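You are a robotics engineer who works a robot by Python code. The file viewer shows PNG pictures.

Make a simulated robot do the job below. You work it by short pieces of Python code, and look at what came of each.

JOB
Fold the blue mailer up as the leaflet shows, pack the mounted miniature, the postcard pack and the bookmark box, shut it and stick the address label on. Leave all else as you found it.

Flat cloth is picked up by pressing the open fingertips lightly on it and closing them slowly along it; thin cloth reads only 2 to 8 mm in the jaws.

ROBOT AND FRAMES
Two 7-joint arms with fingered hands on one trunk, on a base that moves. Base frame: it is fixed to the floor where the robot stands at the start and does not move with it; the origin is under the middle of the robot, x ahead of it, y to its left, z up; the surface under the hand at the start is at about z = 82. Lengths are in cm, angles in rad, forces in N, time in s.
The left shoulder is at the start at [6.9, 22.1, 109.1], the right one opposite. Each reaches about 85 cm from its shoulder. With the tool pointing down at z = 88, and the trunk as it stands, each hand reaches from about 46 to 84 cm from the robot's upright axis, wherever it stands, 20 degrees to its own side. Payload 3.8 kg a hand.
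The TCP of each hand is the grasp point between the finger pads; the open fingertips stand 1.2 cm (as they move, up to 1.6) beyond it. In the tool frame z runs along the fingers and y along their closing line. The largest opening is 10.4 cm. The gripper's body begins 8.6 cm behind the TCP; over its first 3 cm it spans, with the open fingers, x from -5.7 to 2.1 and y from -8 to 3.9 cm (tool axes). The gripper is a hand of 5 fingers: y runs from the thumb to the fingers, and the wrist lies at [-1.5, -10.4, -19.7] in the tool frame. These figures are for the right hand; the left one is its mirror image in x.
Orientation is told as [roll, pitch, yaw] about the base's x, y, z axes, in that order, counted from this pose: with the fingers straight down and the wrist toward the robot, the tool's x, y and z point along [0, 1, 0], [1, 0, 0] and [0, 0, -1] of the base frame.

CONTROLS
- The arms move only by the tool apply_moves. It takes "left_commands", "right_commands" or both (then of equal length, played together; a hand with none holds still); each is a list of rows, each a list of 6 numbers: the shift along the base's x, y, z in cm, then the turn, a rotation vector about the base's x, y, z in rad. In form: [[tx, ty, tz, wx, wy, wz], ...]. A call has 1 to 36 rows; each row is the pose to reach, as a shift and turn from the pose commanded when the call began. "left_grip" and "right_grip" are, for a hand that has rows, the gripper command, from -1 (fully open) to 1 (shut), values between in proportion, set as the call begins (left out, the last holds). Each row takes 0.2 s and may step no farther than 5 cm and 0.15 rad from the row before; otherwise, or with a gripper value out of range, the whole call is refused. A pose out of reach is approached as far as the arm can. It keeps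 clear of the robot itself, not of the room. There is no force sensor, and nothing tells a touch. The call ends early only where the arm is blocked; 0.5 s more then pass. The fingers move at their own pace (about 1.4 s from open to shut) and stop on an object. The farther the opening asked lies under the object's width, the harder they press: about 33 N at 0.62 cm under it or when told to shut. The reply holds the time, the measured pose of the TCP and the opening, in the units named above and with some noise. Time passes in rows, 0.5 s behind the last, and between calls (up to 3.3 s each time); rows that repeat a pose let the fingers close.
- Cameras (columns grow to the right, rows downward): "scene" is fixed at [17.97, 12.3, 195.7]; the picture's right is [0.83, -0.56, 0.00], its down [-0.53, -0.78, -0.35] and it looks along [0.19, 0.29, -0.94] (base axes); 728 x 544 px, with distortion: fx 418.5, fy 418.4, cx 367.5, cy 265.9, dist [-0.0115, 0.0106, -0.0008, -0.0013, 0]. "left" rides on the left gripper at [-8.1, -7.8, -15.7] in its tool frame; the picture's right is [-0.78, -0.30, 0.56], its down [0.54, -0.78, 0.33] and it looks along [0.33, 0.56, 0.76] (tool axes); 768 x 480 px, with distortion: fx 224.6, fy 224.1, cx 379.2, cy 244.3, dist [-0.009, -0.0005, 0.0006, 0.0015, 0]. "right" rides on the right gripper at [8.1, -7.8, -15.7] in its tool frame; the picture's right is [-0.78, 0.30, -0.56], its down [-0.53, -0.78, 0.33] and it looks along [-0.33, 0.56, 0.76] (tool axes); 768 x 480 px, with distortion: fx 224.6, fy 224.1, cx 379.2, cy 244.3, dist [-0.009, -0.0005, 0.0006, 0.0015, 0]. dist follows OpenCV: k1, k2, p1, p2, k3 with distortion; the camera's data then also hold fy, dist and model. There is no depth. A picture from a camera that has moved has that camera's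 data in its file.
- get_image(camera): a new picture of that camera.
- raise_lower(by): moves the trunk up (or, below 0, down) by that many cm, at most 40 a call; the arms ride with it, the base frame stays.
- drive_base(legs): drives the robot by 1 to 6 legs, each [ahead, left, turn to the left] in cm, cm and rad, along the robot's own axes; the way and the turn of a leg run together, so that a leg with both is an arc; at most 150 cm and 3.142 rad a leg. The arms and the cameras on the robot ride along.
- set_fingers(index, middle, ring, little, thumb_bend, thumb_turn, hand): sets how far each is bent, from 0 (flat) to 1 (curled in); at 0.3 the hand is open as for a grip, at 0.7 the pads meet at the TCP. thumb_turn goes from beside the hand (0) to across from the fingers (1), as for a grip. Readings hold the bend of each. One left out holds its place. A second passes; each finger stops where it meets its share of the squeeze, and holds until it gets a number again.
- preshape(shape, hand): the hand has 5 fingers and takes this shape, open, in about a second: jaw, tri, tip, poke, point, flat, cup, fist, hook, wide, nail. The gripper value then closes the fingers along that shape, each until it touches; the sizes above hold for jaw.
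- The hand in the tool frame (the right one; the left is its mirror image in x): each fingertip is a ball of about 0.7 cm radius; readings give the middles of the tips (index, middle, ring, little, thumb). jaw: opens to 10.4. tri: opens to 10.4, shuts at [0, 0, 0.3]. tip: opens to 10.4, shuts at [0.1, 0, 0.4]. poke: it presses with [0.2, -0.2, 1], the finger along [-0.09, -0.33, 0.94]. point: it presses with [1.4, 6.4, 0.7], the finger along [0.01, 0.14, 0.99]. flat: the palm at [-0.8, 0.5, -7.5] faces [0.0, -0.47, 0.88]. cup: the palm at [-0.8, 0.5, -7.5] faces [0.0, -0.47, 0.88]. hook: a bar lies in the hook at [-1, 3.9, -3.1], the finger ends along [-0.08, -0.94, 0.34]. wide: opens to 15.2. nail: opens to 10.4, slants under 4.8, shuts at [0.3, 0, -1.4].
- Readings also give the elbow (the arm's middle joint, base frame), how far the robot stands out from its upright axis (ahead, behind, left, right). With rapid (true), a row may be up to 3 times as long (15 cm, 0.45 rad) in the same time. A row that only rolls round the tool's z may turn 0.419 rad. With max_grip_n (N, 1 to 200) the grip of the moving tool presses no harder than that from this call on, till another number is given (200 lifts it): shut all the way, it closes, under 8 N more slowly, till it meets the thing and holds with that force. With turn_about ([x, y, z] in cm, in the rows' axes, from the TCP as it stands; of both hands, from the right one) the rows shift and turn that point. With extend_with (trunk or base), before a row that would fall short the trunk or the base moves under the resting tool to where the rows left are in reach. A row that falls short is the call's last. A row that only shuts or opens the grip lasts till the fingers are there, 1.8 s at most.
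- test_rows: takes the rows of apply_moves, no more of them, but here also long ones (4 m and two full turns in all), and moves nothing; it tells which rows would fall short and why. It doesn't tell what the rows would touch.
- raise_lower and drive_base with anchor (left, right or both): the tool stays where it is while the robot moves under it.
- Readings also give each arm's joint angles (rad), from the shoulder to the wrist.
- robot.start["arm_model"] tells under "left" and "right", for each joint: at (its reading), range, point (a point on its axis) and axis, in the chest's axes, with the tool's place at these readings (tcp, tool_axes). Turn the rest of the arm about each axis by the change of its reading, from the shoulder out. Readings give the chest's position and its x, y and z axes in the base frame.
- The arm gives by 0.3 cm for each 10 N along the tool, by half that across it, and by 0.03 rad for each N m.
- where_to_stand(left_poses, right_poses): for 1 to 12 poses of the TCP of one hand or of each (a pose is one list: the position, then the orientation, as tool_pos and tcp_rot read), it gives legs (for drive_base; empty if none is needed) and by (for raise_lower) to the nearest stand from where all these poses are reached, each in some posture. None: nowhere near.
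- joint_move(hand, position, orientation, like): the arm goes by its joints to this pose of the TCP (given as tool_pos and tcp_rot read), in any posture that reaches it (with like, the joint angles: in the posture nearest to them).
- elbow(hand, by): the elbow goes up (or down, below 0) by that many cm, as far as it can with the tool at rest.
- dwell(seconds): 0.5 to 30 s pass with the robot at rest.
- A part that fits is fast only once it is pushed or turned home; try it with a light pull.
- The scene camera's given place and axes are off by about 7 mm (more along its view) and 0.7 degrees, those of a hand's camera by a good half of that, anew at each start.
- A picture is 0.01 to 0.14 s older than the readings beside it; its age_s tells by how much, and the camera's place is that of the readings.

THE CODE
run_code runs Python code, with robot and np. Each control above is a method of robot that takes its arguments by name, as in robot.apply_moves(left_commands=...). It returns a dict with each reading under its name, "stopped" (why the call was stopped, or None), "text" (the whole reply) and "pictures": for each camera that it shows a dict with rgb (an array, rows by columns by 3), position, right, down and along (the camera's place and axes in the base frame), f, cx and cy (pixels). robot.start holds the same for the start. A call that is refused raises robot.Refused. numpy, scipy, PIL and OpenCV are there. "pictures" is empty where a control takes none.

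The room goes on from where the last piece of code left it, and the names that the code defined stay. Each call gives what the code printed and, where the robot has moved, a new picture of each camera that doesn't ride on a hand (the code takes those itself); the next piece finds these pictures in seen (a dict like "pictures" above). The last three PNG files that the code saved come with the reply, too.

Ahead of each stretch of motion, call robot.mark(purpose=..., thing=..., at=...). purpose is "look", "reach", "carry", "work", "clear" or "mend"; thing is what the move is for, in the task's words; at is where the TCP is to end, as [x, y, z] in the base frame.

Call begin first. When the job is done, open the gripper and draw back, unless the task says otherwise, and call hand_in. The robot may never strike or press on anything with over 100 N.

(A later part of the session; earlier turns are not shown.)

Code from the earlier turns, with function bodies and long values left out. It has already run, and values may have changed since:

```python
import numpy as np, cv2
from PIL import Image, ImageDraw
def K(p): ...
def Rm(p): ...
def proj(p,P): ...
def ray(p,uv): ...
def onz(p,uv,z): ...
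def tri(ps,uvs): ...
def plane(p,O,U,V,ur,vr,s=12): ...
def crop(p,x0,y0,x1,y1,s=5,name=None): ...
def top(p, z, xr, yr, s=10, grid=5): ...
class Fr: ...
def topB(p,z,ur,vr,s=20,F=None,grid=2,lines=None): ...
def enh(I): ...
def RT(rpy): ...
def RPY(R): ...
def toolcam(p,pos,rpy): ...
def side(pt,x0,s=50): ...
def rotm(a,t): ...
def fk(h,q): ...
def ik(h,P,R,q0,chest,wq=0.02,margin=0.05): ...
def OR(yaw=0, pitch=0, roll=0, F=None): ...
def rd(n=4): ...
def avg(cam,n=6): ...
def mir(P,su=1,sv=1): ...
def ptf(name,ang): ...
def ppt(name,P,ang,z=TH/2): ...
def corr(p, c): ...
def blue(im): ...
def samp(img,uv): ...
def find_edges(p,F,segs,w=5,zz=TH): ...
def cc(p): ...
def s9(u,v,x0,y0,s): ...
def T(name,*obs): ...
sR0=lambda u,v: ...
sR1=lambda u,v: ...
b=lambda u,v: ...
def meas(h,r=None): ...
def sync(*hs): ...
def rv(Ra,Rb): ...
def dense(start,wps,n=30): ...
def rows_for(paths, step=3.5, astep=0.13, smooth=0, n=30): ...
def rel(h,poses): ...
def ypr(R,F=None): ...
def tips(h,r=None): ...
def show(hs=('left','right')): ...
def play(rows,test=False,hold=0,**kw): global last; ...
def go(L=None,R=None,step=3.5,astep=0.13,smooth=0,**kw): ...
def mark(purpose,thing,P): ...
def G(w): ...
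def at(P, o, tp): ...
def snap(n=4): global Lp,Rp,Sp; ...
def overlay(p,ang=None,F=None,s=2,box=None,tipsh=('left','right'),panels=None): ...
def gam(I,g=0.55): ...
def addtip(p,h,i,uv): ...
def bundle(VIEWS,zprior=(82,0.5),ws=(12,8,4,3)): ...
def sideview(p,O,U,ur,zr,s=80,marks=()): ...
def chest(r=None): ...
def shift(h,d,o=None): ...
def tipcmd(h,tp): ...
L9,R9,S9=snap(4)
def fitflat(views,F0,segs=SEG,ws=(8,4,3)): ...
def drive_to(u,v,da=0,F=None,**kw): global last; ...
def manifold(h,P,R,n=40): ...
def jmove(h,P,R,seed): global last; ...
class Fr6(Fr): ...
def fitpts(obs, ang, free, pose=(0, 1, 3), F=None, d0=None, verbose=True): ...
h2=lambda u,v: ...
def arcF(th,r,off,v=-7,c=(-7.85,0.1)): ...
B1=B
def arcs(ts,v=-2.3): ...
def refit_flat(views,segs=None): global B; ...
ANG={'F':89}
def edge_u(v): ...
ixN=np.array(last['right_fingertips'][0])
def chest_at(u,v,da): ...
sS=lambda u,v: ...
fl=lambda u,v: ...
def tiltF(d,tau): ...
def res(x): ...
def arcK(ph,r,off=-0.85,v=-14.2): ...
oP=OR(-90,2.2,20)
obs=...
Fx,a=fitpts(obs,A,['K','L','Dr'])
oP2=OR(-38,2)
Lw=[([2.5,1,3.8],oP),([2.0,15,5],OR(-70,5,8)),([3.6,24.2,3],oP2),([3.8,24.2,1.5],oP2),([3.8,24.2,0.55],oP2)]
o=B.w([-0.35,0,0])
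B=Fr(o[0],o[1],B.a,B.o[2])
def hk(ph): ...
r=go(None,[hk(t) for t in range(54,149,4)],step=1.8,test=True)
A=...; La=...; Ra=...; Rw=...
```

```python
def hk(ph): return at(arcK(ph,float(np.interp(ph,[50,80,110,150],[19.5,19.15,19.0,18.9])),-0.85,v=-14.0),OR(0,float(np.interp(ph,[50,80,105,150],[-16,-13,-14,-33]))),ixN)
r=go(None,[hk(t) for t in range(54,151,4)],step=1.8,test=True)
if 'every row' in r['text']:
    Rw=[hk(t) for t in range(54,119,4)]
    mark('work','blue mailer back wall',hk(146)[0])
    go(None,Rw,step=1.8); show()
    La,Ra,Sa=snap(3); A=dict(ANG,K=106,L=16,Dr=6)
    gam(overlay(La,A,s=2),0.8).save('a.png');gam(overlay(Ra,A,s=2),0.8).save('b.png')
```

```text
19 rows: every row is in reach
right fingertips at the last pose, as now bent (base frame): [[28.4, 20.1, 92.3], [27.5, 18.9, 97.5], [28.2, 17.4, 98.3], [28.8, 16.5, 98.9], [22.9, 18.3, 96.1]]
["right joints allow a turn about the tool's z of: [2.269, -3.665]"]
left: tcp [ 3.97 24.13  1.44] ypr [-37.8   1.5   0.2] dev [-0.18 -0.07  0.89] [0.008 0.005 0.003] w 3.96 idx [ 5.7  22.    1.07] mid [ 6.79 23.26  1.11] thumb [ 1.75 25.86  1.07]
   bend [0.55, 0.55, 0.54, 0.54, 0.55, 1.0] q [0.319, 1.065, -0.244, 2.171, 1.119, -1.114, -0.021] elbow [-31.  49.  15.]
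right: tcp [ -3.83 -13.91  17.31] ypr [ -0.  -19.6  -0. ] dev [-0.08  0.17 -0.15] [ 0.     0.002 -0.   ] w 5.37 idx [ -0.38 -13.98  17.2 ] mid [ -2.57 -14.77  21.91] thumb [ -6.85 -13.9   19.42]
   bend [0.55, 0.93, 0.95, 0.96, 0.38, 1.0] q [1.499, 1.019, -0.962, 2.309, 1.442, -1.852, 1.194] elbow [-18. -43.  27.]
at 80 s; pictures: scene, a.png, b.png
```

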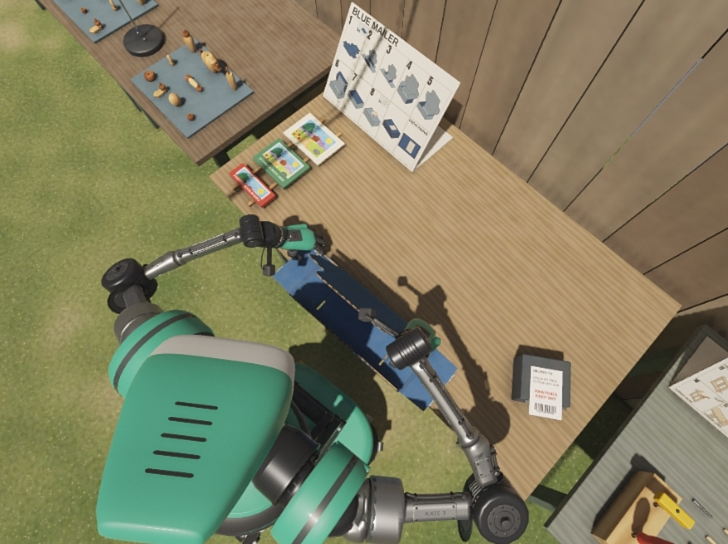

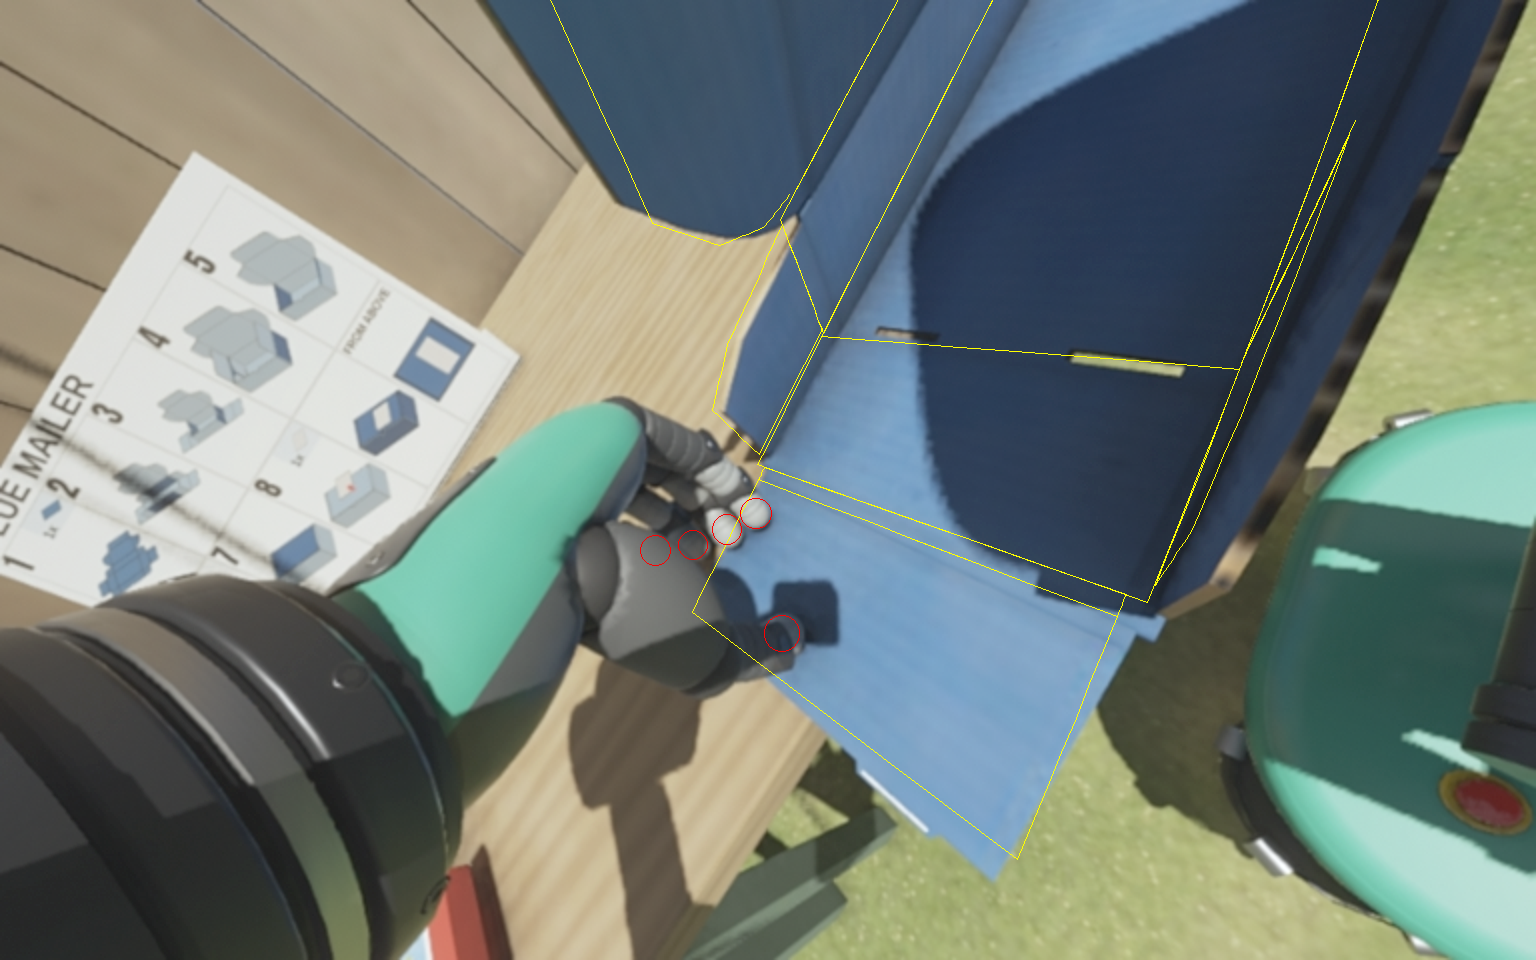

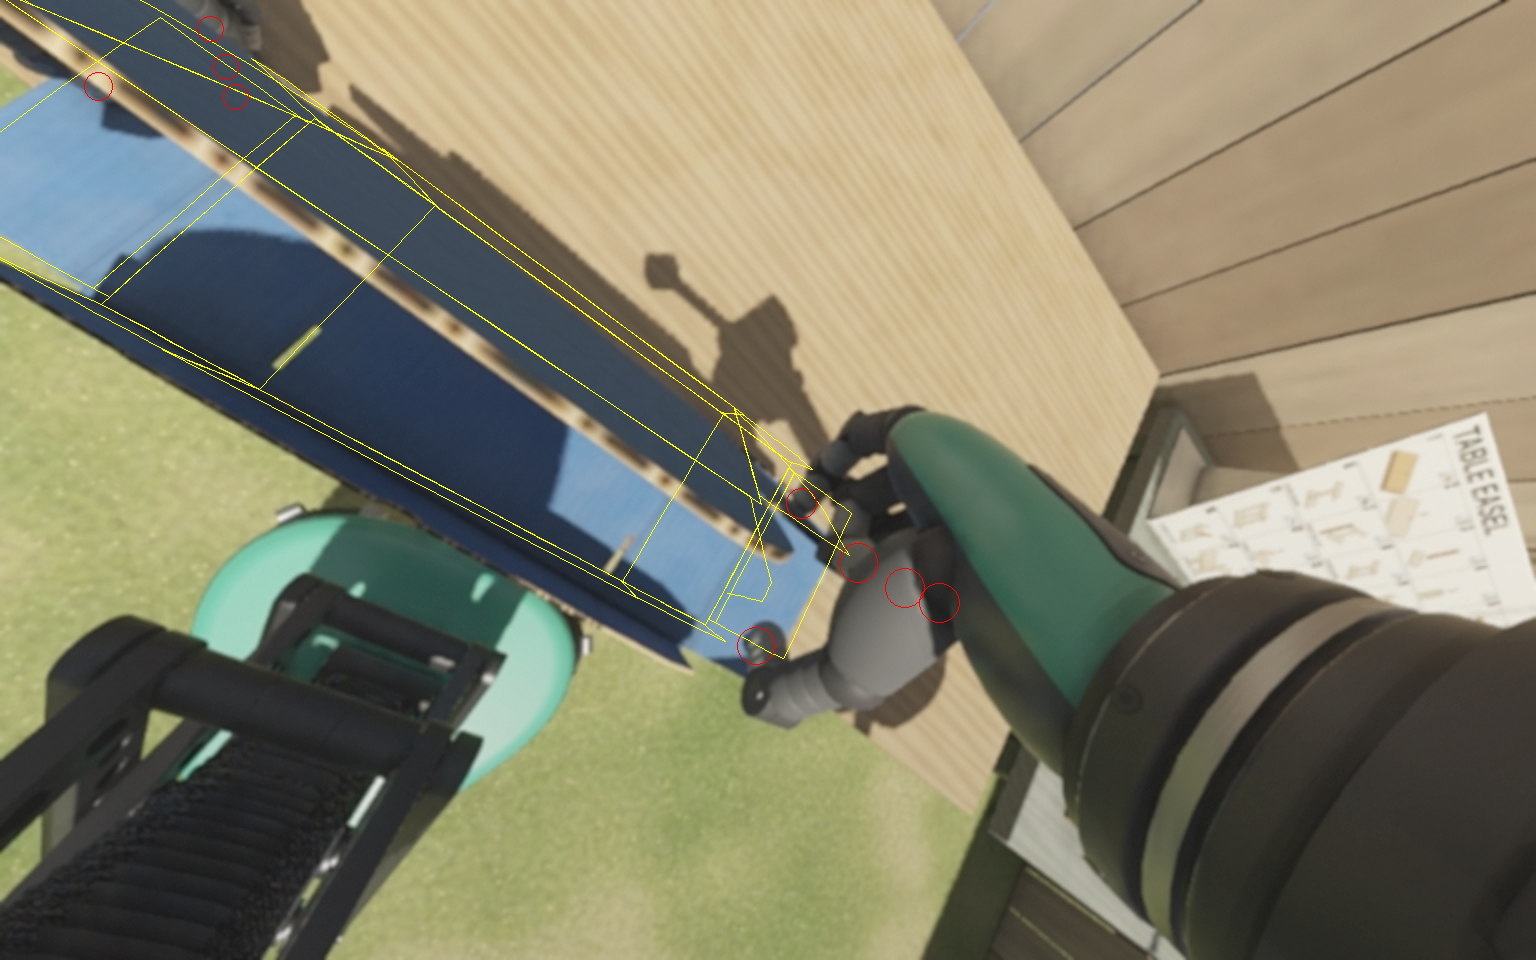

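```python
obs=[(La,'base',(5.8,11.52),h2(878,331)),(La,'base',(-2.5,11.52),h2(1071,356)),(La,'base',(-5.8,11.52),h2(1183,370)),(La,'Il',(-7.35,27.6),h2(996,880)),(La,'K',(15.35,11.85),h2(797,217)),(La,'Kel',(13.55,19.2),h2(724,413)),(La,'Dl',(21.7,17.6),h2(617,201)),(Ra,'base',(-4.15,-11.52),h2(619,556)),(Ra,'base',(-4.15,11.52),h2(297,347)),(Ra,'Ir',(7.35,-27.6),h2(828,545))]
Fx,a=fitpts(obs[:-1],A,['K','L']); 
R_,t_=ptf('Dr',a); print('index in flap coords',R_.T@(Fx.l(tips('right')[0])-t_))
overlay(Sa,a,Fx,s=5,box=(260,200,520,440)).save('a.png'); gam(overlay(Ra,a,Fx,s=4,box=(250,150,550,400)),0.7).save('b.png')
```

```text
pose [-1.61  0.34  0.   -3.8   0.    0.  ] {'K': 106.7, 'L': 2.7} res [-1.6 -0.5 -1.9 -0.8  0.6 -0.2  0.8 -0.3  1.8 -0.6 -1.4 -1.6 -0.5  4.2 -0.2  1.1 -1.4  1.9]
index in flap coords [ 25.885 -14.194  -0.244]
at 80 s; pictures: a.png, b.png
```

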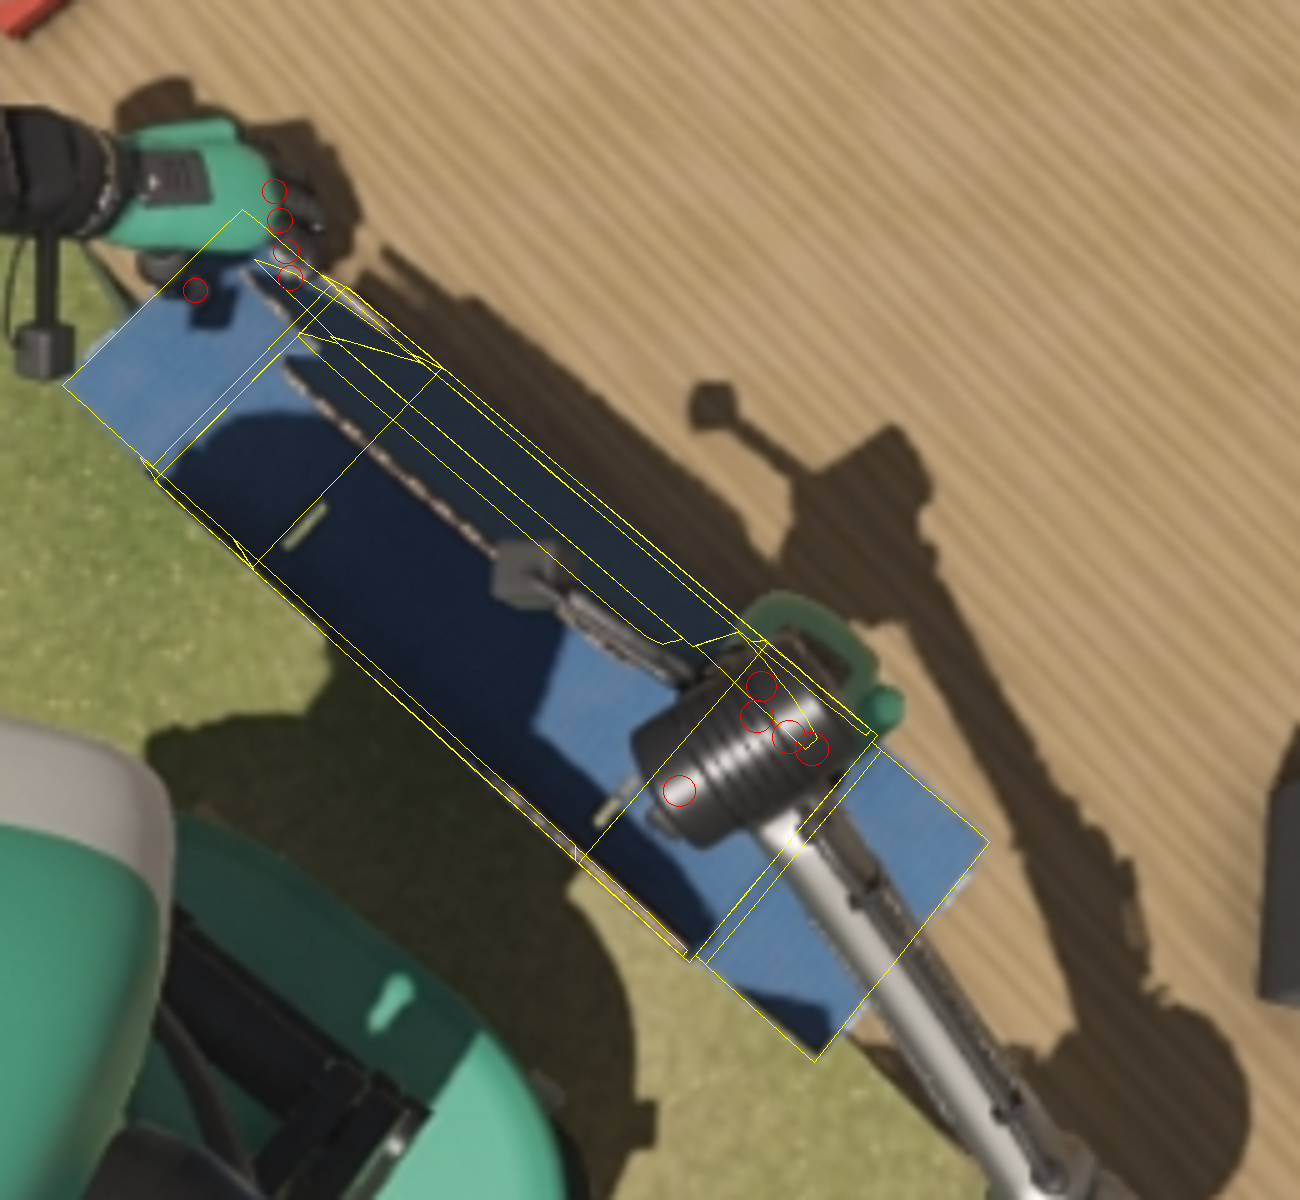

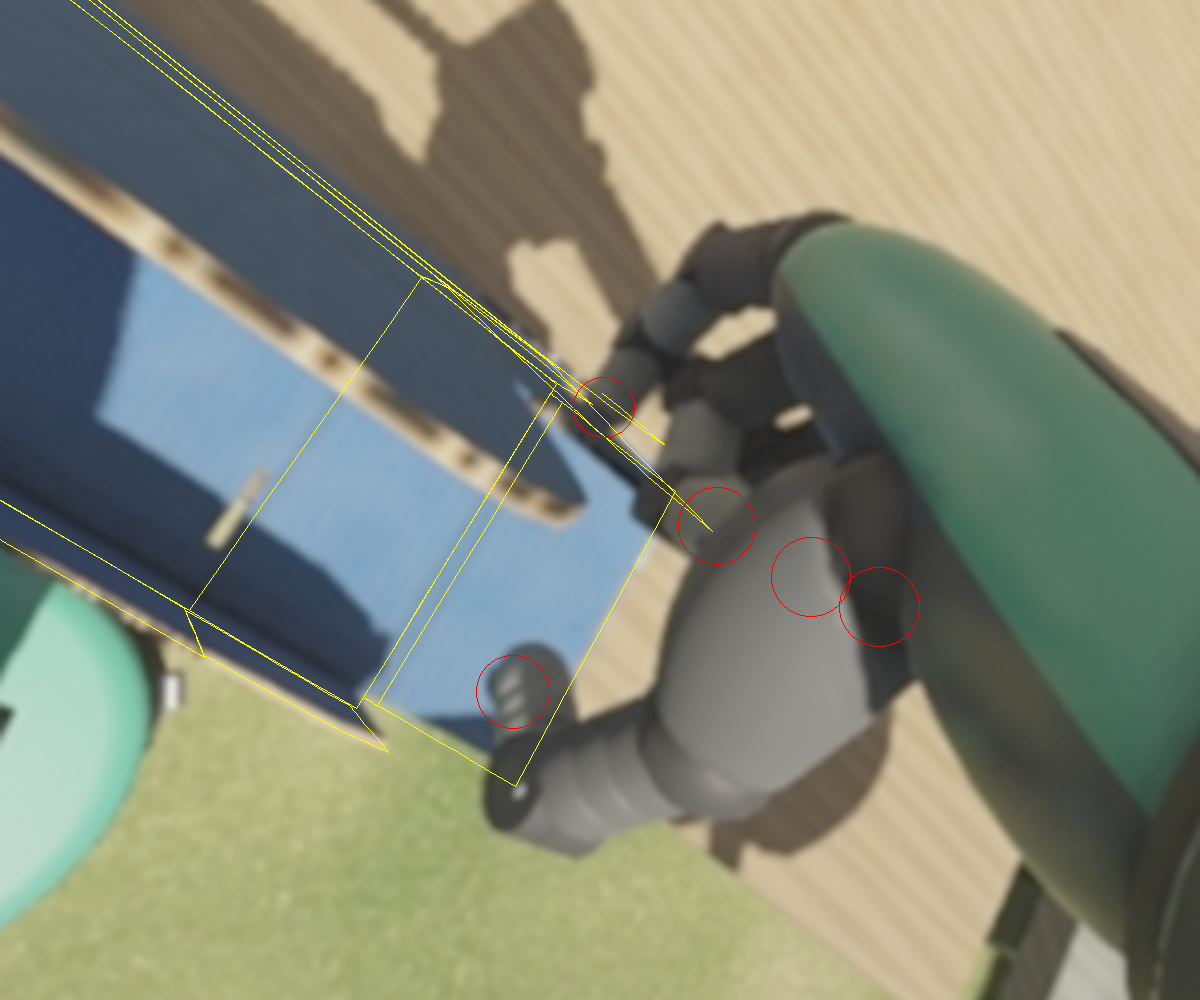

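```python
B=Fr(Fx.o[0],Fx.o[1],Fx.a,B.o[2]); print([round(edge_u(v),1) for v in (-24,0,24)], tipcmd('right',ixN))
def hk(ph): return at(arcK(ph,18.0,-0.85,v=-14.2),OR(3.8,float(np.interp(ph,[111,145],[-19.5,-33]))),ixN)
Rw=[hk(t) for t in range(116,145,4)]
r=go(None,Rw,step=1.5,test=True)
if 'every row' in r['text']:
    go(None,Rw,step=1.5); show()
    La,Ra,Sa=snap(3); A=dict(ANG,K=132,L=16,Dr=6)
    gam(overlay(La,A,s=2),0.7).save('a.png');gam(overlay(Ra,A,s=2),0.8).save('b.png');overlay(Sa,A,s=5,box=(260,200,520,440)).save('c.png')
```

```text
[-4.5, -2.5, -0.6] [  2.246 -14.226  17.257]
7 rows: every row is in reach
right fingertips at the last pose, as now bent (base frame): [[27.5, 20.4, 93.4], [26.7, 19.4, 98.5], [27.4, 17.8, 99.4], [28.0, 16.8, 100.0], [22.1, 18.7, 97.2]]
["right joints allow a turn about the tool's z of: [2.269, -4.014]"]
left: tcp [ 3.97 24.1   1.37] ypr [-33.9   1.4   0.3] dev [-0.19 -0.09  0.82] [0.01  0.005 0.006] w 4.15 idx [ 5.84 22.09  0.99] mid [ 6.85 23.43  1.04] thumb [ 1.66 25.68  1.13]
   bend [0.55, 0.55, 0.54, 0.54, 0.53, 1.0] q [0.316, 1.063, -0.246, 2.169, 1.115, -1.11, -0.023] elbow [-33.  47.  16.]
right: tcp [ -9.53 -14.34  12.32] ypr [  3.7 -32.4   0.1] dev [-0.02  0.16 -0.02] [ 0.002 -0.004 -0.002] w 5.39 idx [ -6.24 -14.15  11.28] mid [ -7.23 -15.06  16.53] thumb [-12.   -14.49  15.05]
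   bend [0.55, 0.93, 0.95, 0.96, 0.38, 1.0] q [1.381, 1.091, -1.011, 2.463, 1.567, -1.826, 1.326] elbow [-15. -46.  25.]
at 82 s; pictures: scene, a.png, b.png, c.png
```

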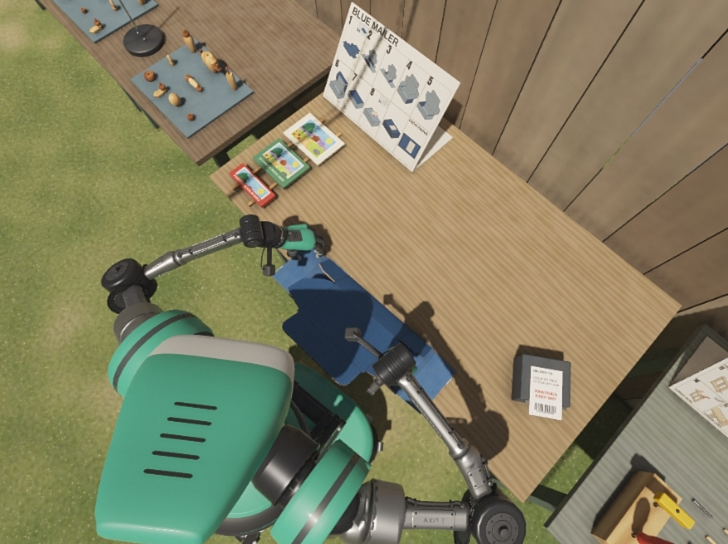

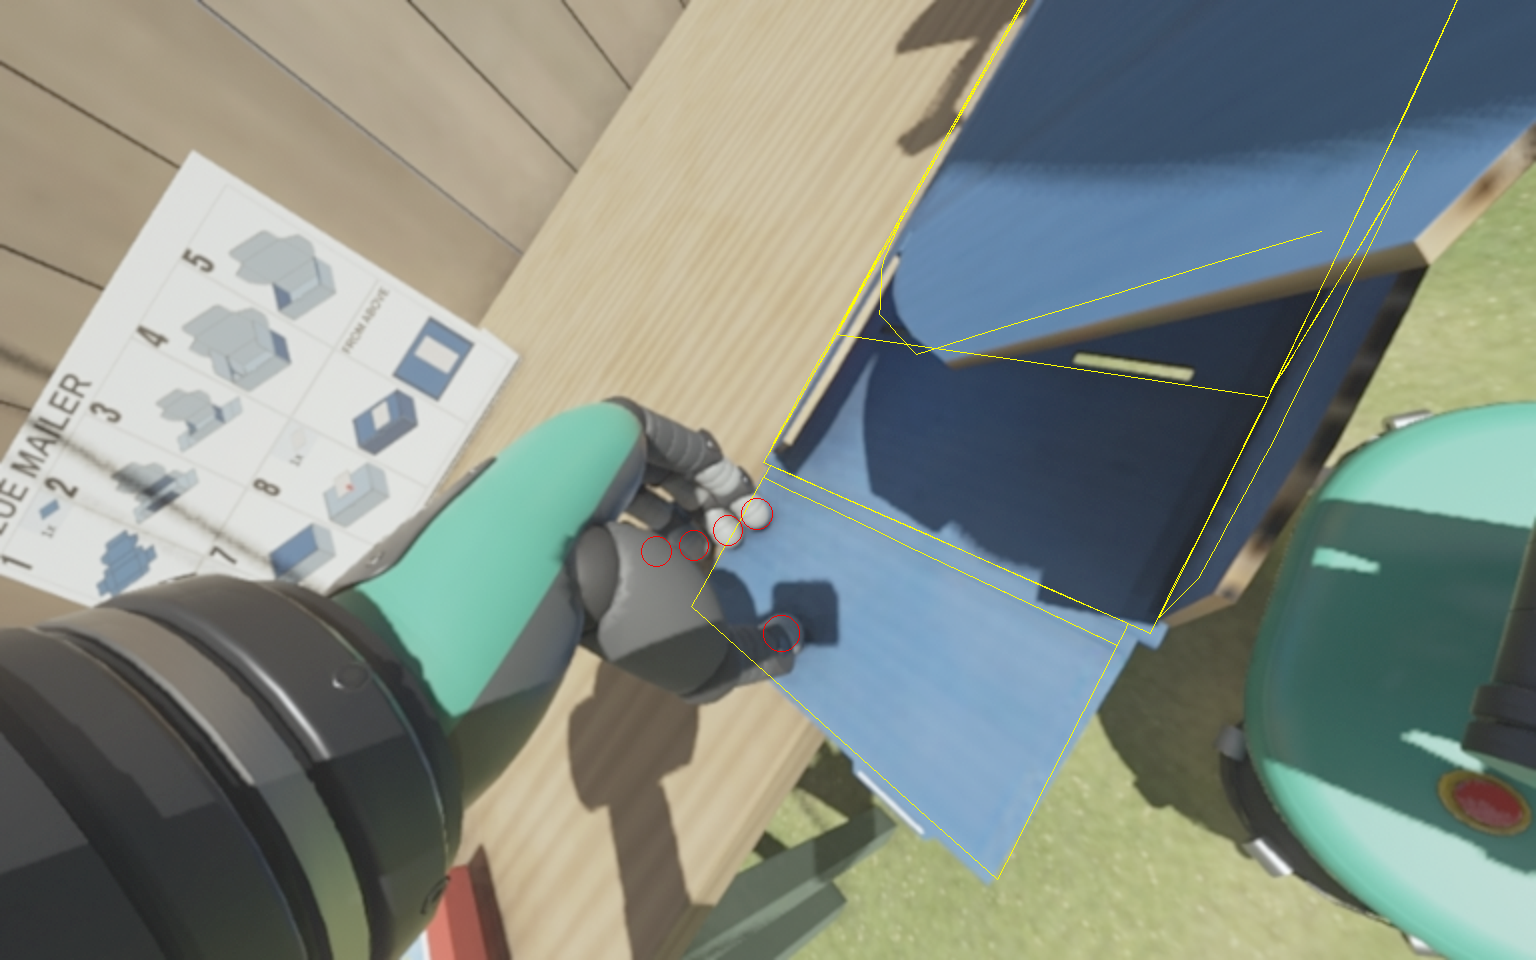

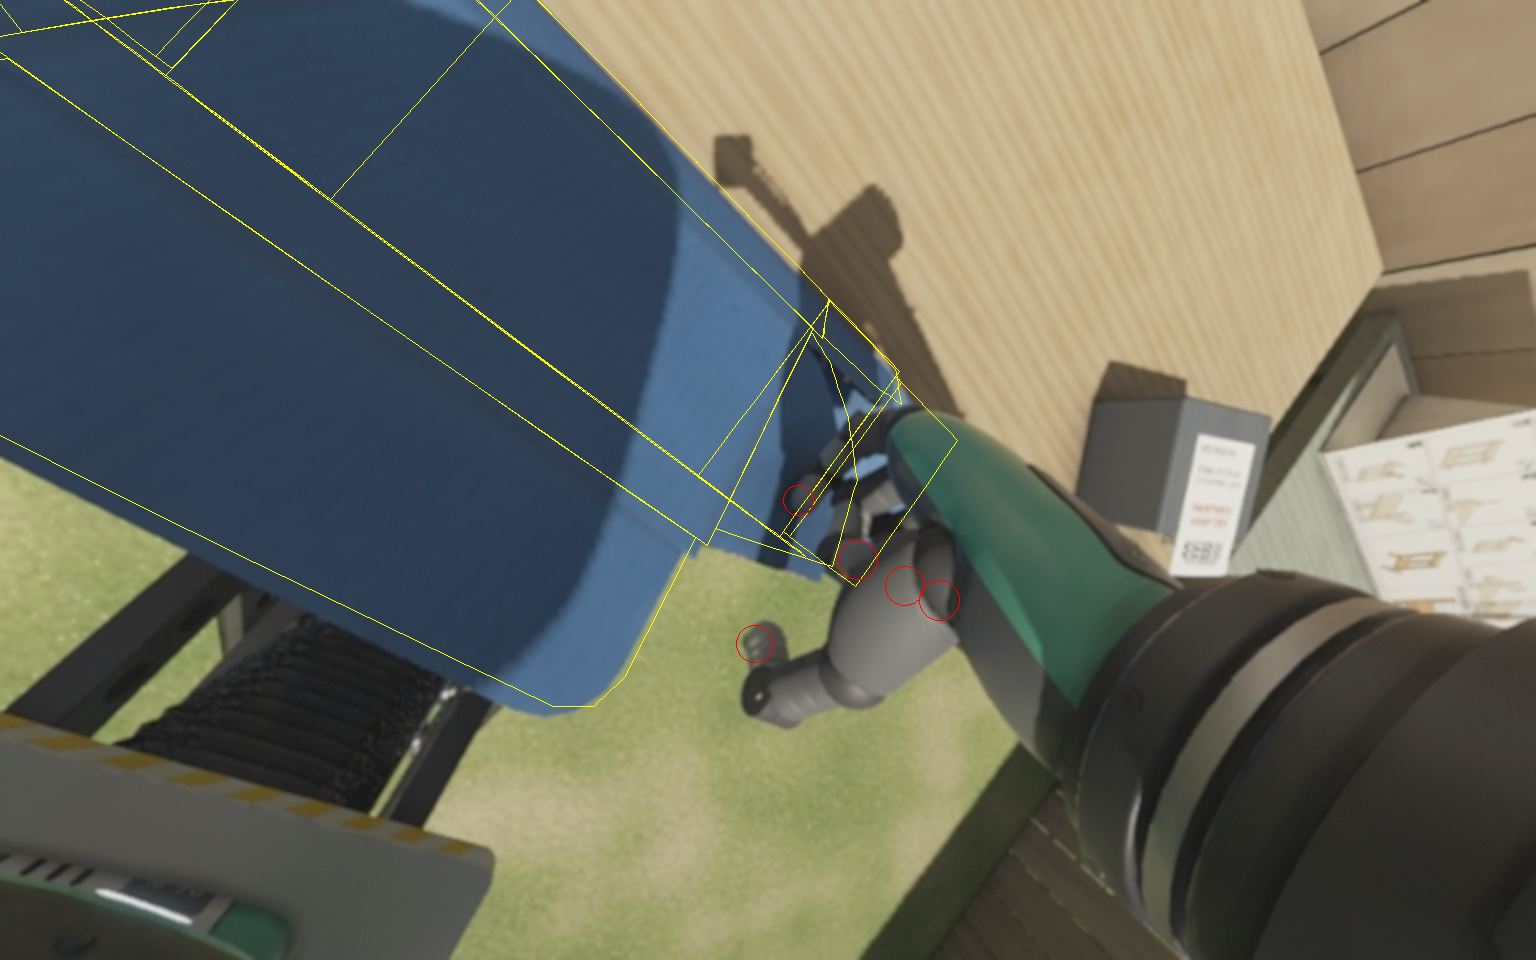

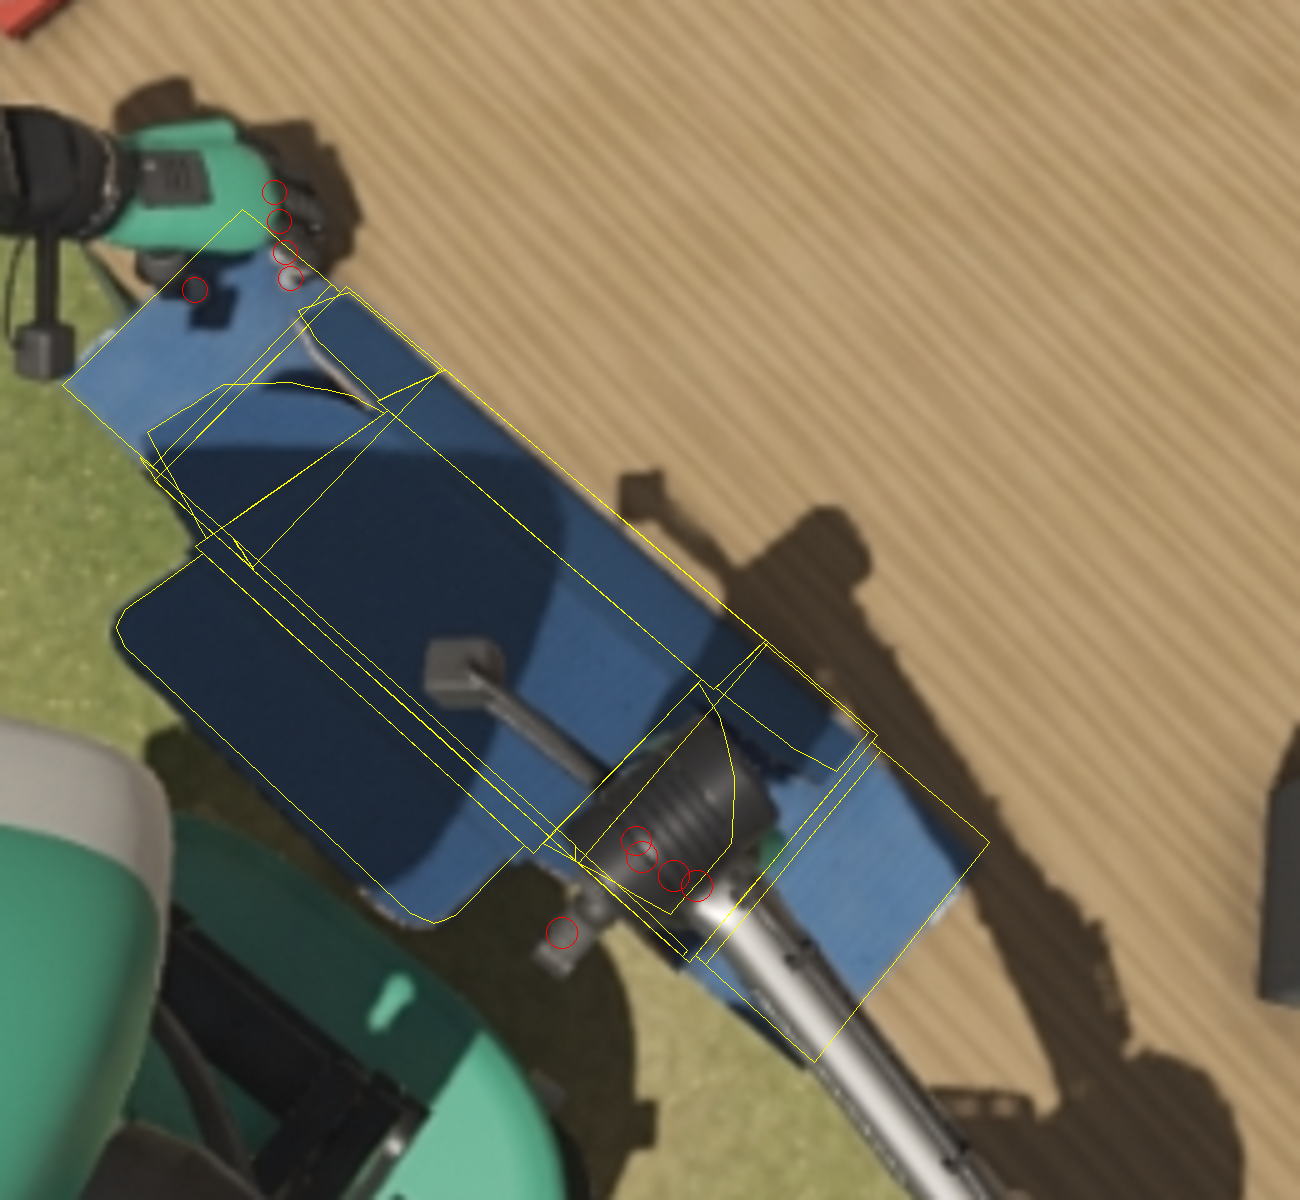

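```python
def hk(ph): return at(arcK(ph,18.0,-0.85,v=-14.2)+[-0.3,0,0],OR(3.8,float(np.interp(ph,[80,111,145],[-12,-19.5,-33]))),ixN)
Rw=[hk(t) for t in (138,130,122,114,106,98,90,83)]
mark('clear','blue mailer back wall',Rw[-1][0])
go(None,Rw,step=3.0); show()
La,Ra,Sa=snap(3); A=dict(ANG,K=89,L=0,Dr=0)
gam(overlay(La,A,s=2),0.7).save('a.png');gam(overlay(Ra,A,s=2),0.8).save('b.png');overlay(Sa,A,s=5,box=(260,200,520,440)).save('c.png')
```

```text
["right joints allow a turn about the tool's z of: [2.443, -3.142]"]
left: tcp [ 4.03 24.09  1.48] ypr [-33.9   1.4   0.3] dev [-0.13 -0.1   0.93] [0.01  0.005 0.006] w 3.95 idx [ 5.9  22.08  1.1 ] mid [ 6.9  23.41  1.15] thumb [ 1.6  25.61  1.12]
   bend [0.55, 0.55, 0.54, 0.54, 0.56, 1.0] q [0.318, 1.063, -0.246, 2.169, 1.115, -1.112, -0.021] elbow [-33.  47.  15.]
right: tcp [  7.12 -14.34  17.54] ypr [  3.9 -13.2   0. ] dev [-0.04  0.17 -0.12] [-0.001  0.008  0.003] w 5.37 idx [ 10.57 -14.02  17.79] mid [  7.82 -15.18  22.24] thumb [  3.89 -14.55  19.3 ]
   bend [0.55, 0.93, 0.95, 0.96, 0.38, 1.0] q [1.52, 0.944, -1.021, 2.101, 1.258, -1.758, 1.033] elbow [-12. -44.  27.]
at 83 s; pictures: scene, a.png, b.png, c.png
```

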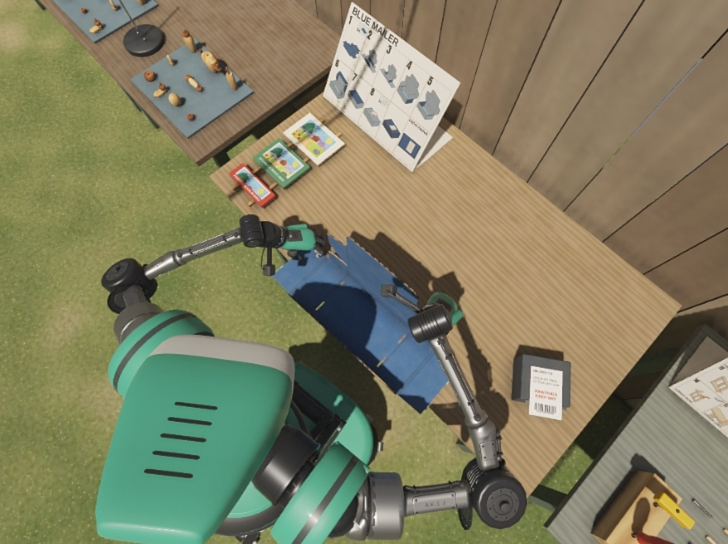

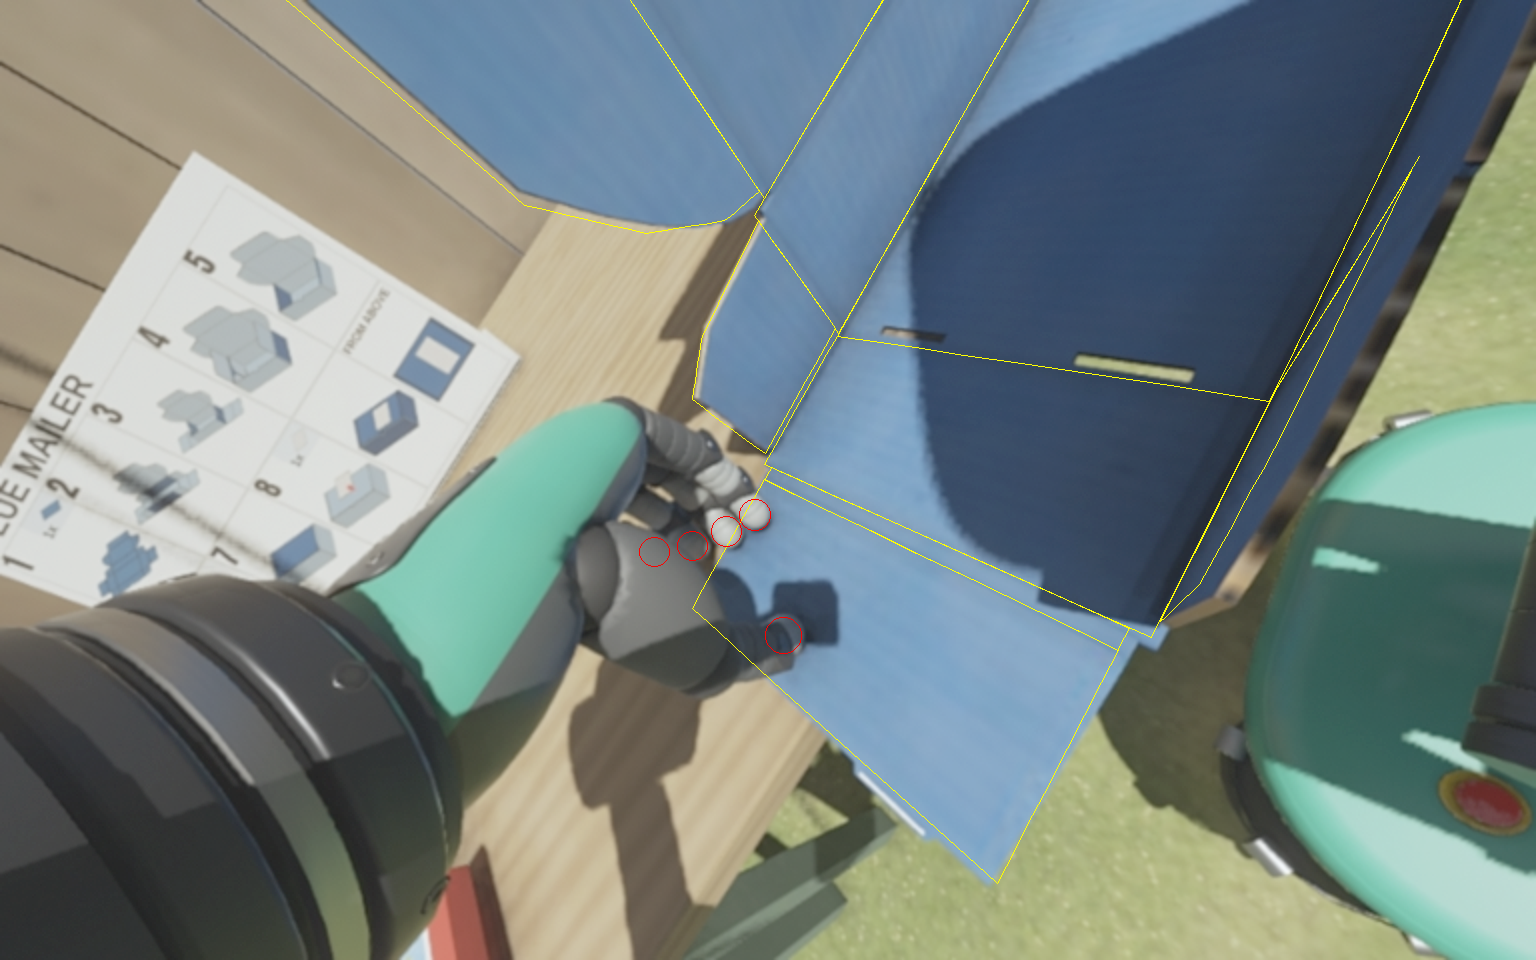

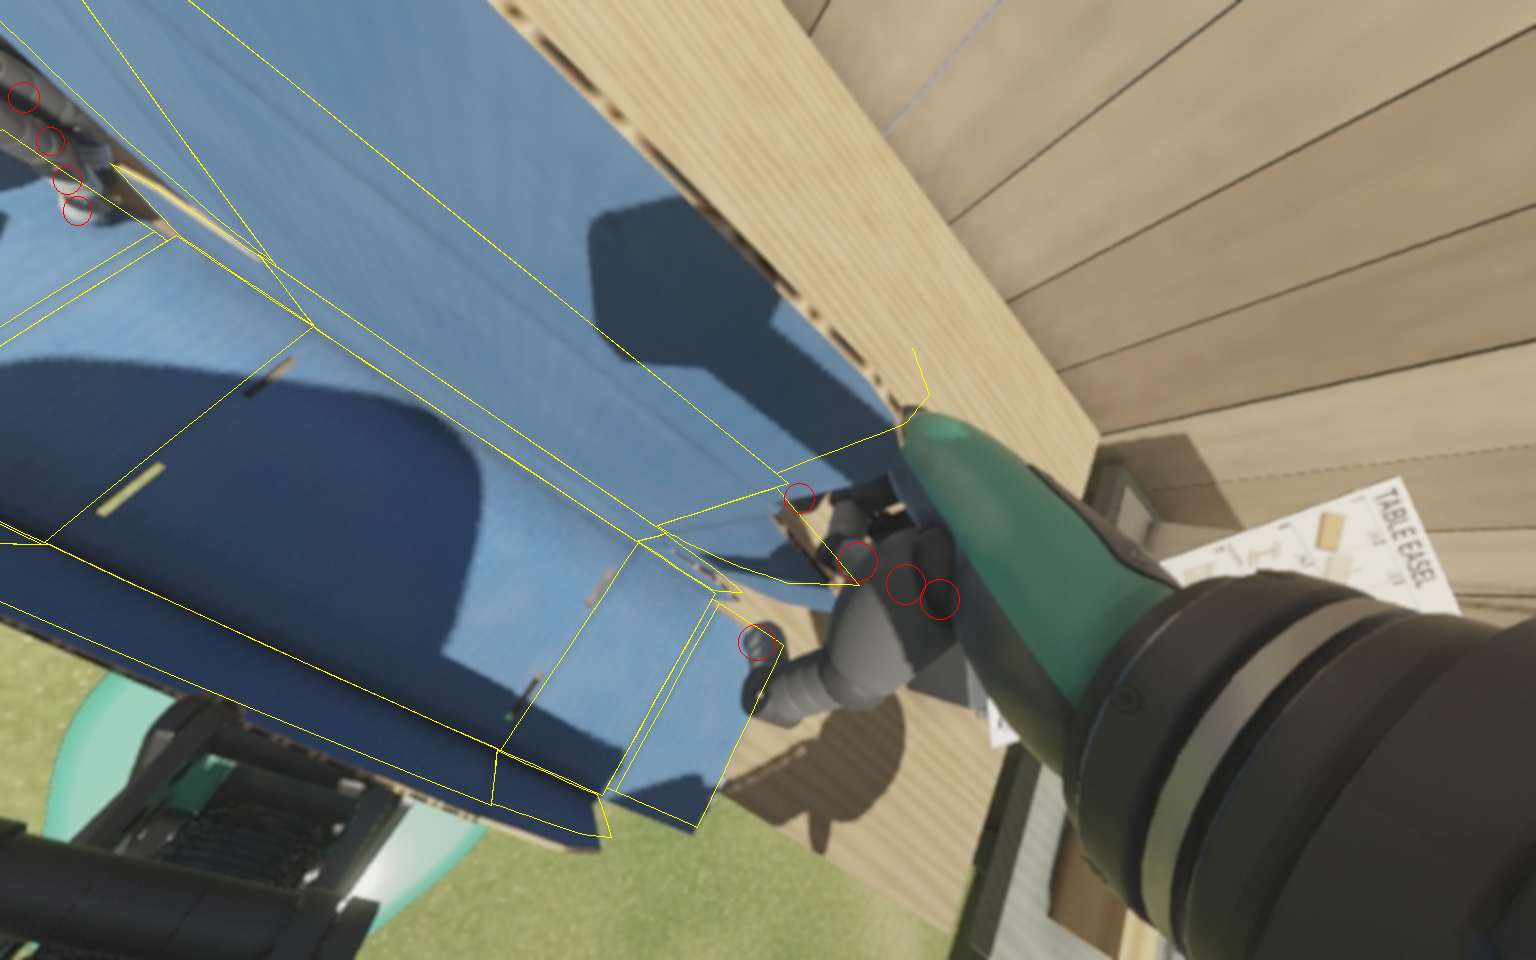

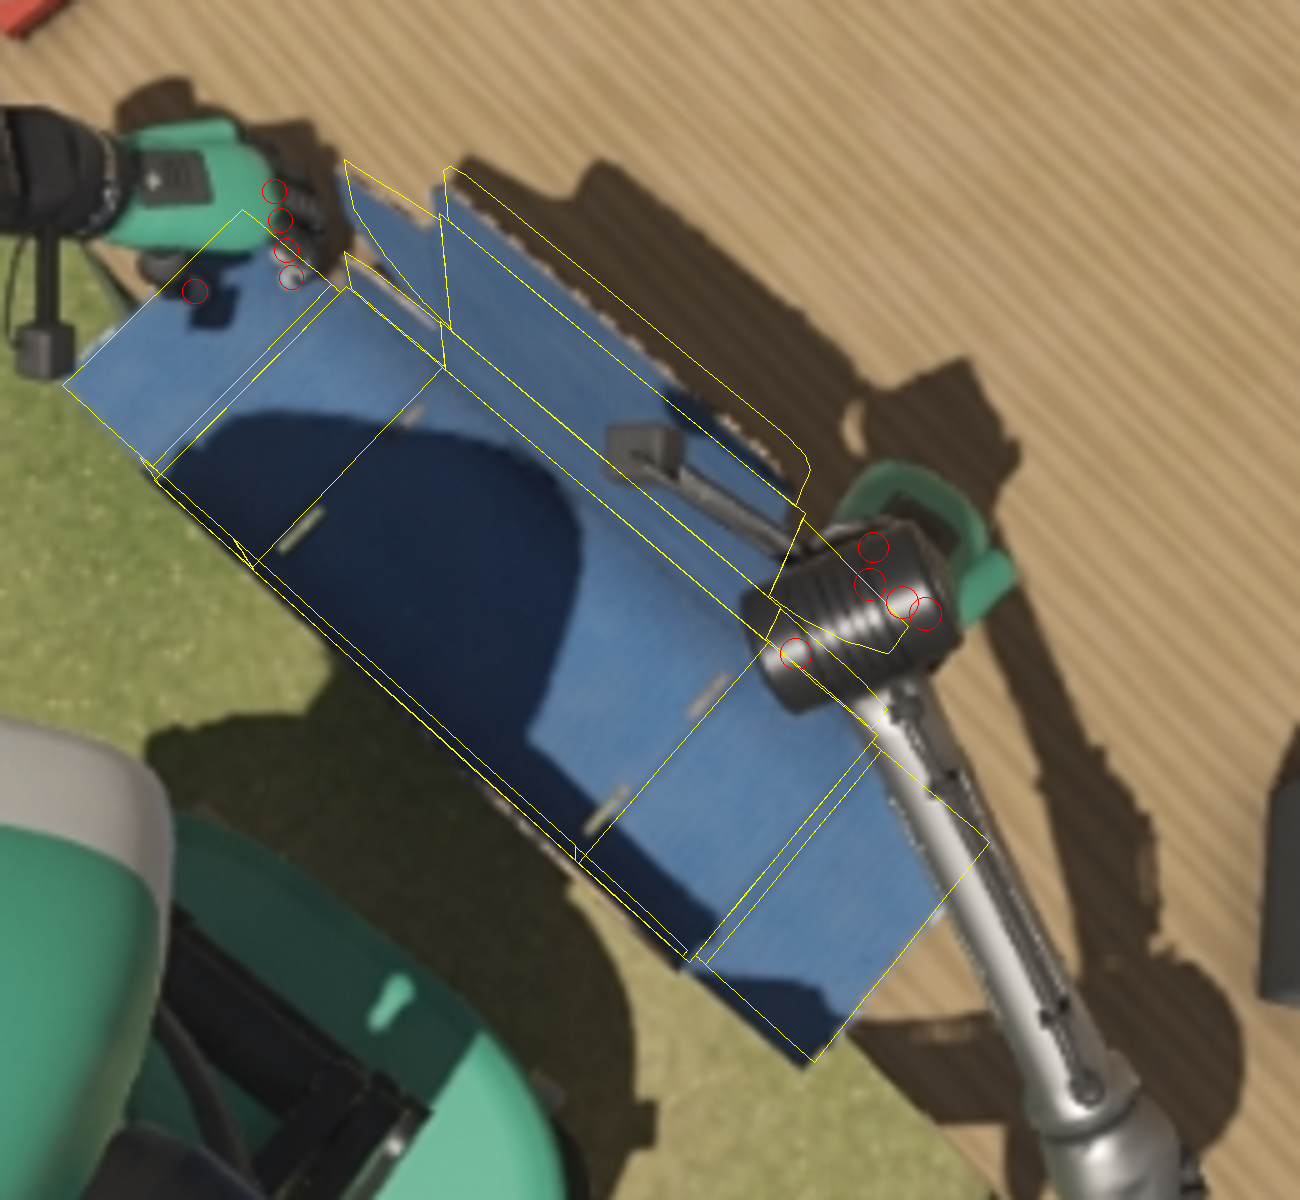

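```python
def gridview(p,F,z,ur,vr,s):
    I=topB(cc(p),z,ur,vr,s,F=F,grid=0); a=np.array(I).astype(np.float32); g=cv2.GaussianBlur(a,(0,0),14)
    I=gam(Image.fromarray(np.clip(a+2.5*(a-g),0,255).astype(np.uint8)),0.7); d=ImageDraw.Draw(I)
    for y in range(int(np.ceil(vr[0])),int(vr[1])+1):
        u=(vr[1]-y)*s; d.line([u,0,u,12],fill=(255,0,0)); d.text((u+2,0),str(y),fill=(255,255,0))
    for x_ in range(int(np.ceil(ur[0])),int(ur[1])+1):
        v=(ur[1]-x_)*s; d.line([0,v,12,v],fill=(255,0,0)); d.text((0,v),str(x_),fill=(255,255,0))
    return I
gridview(L9,B1,0.19,(-11,12),(9,30),60).save('a.png')
gridview(R9,B1,0.19,(-11,17),(-29,-9),50).save('b.png')
```

```text
at 83 s; pictures: a.png, b.png
```

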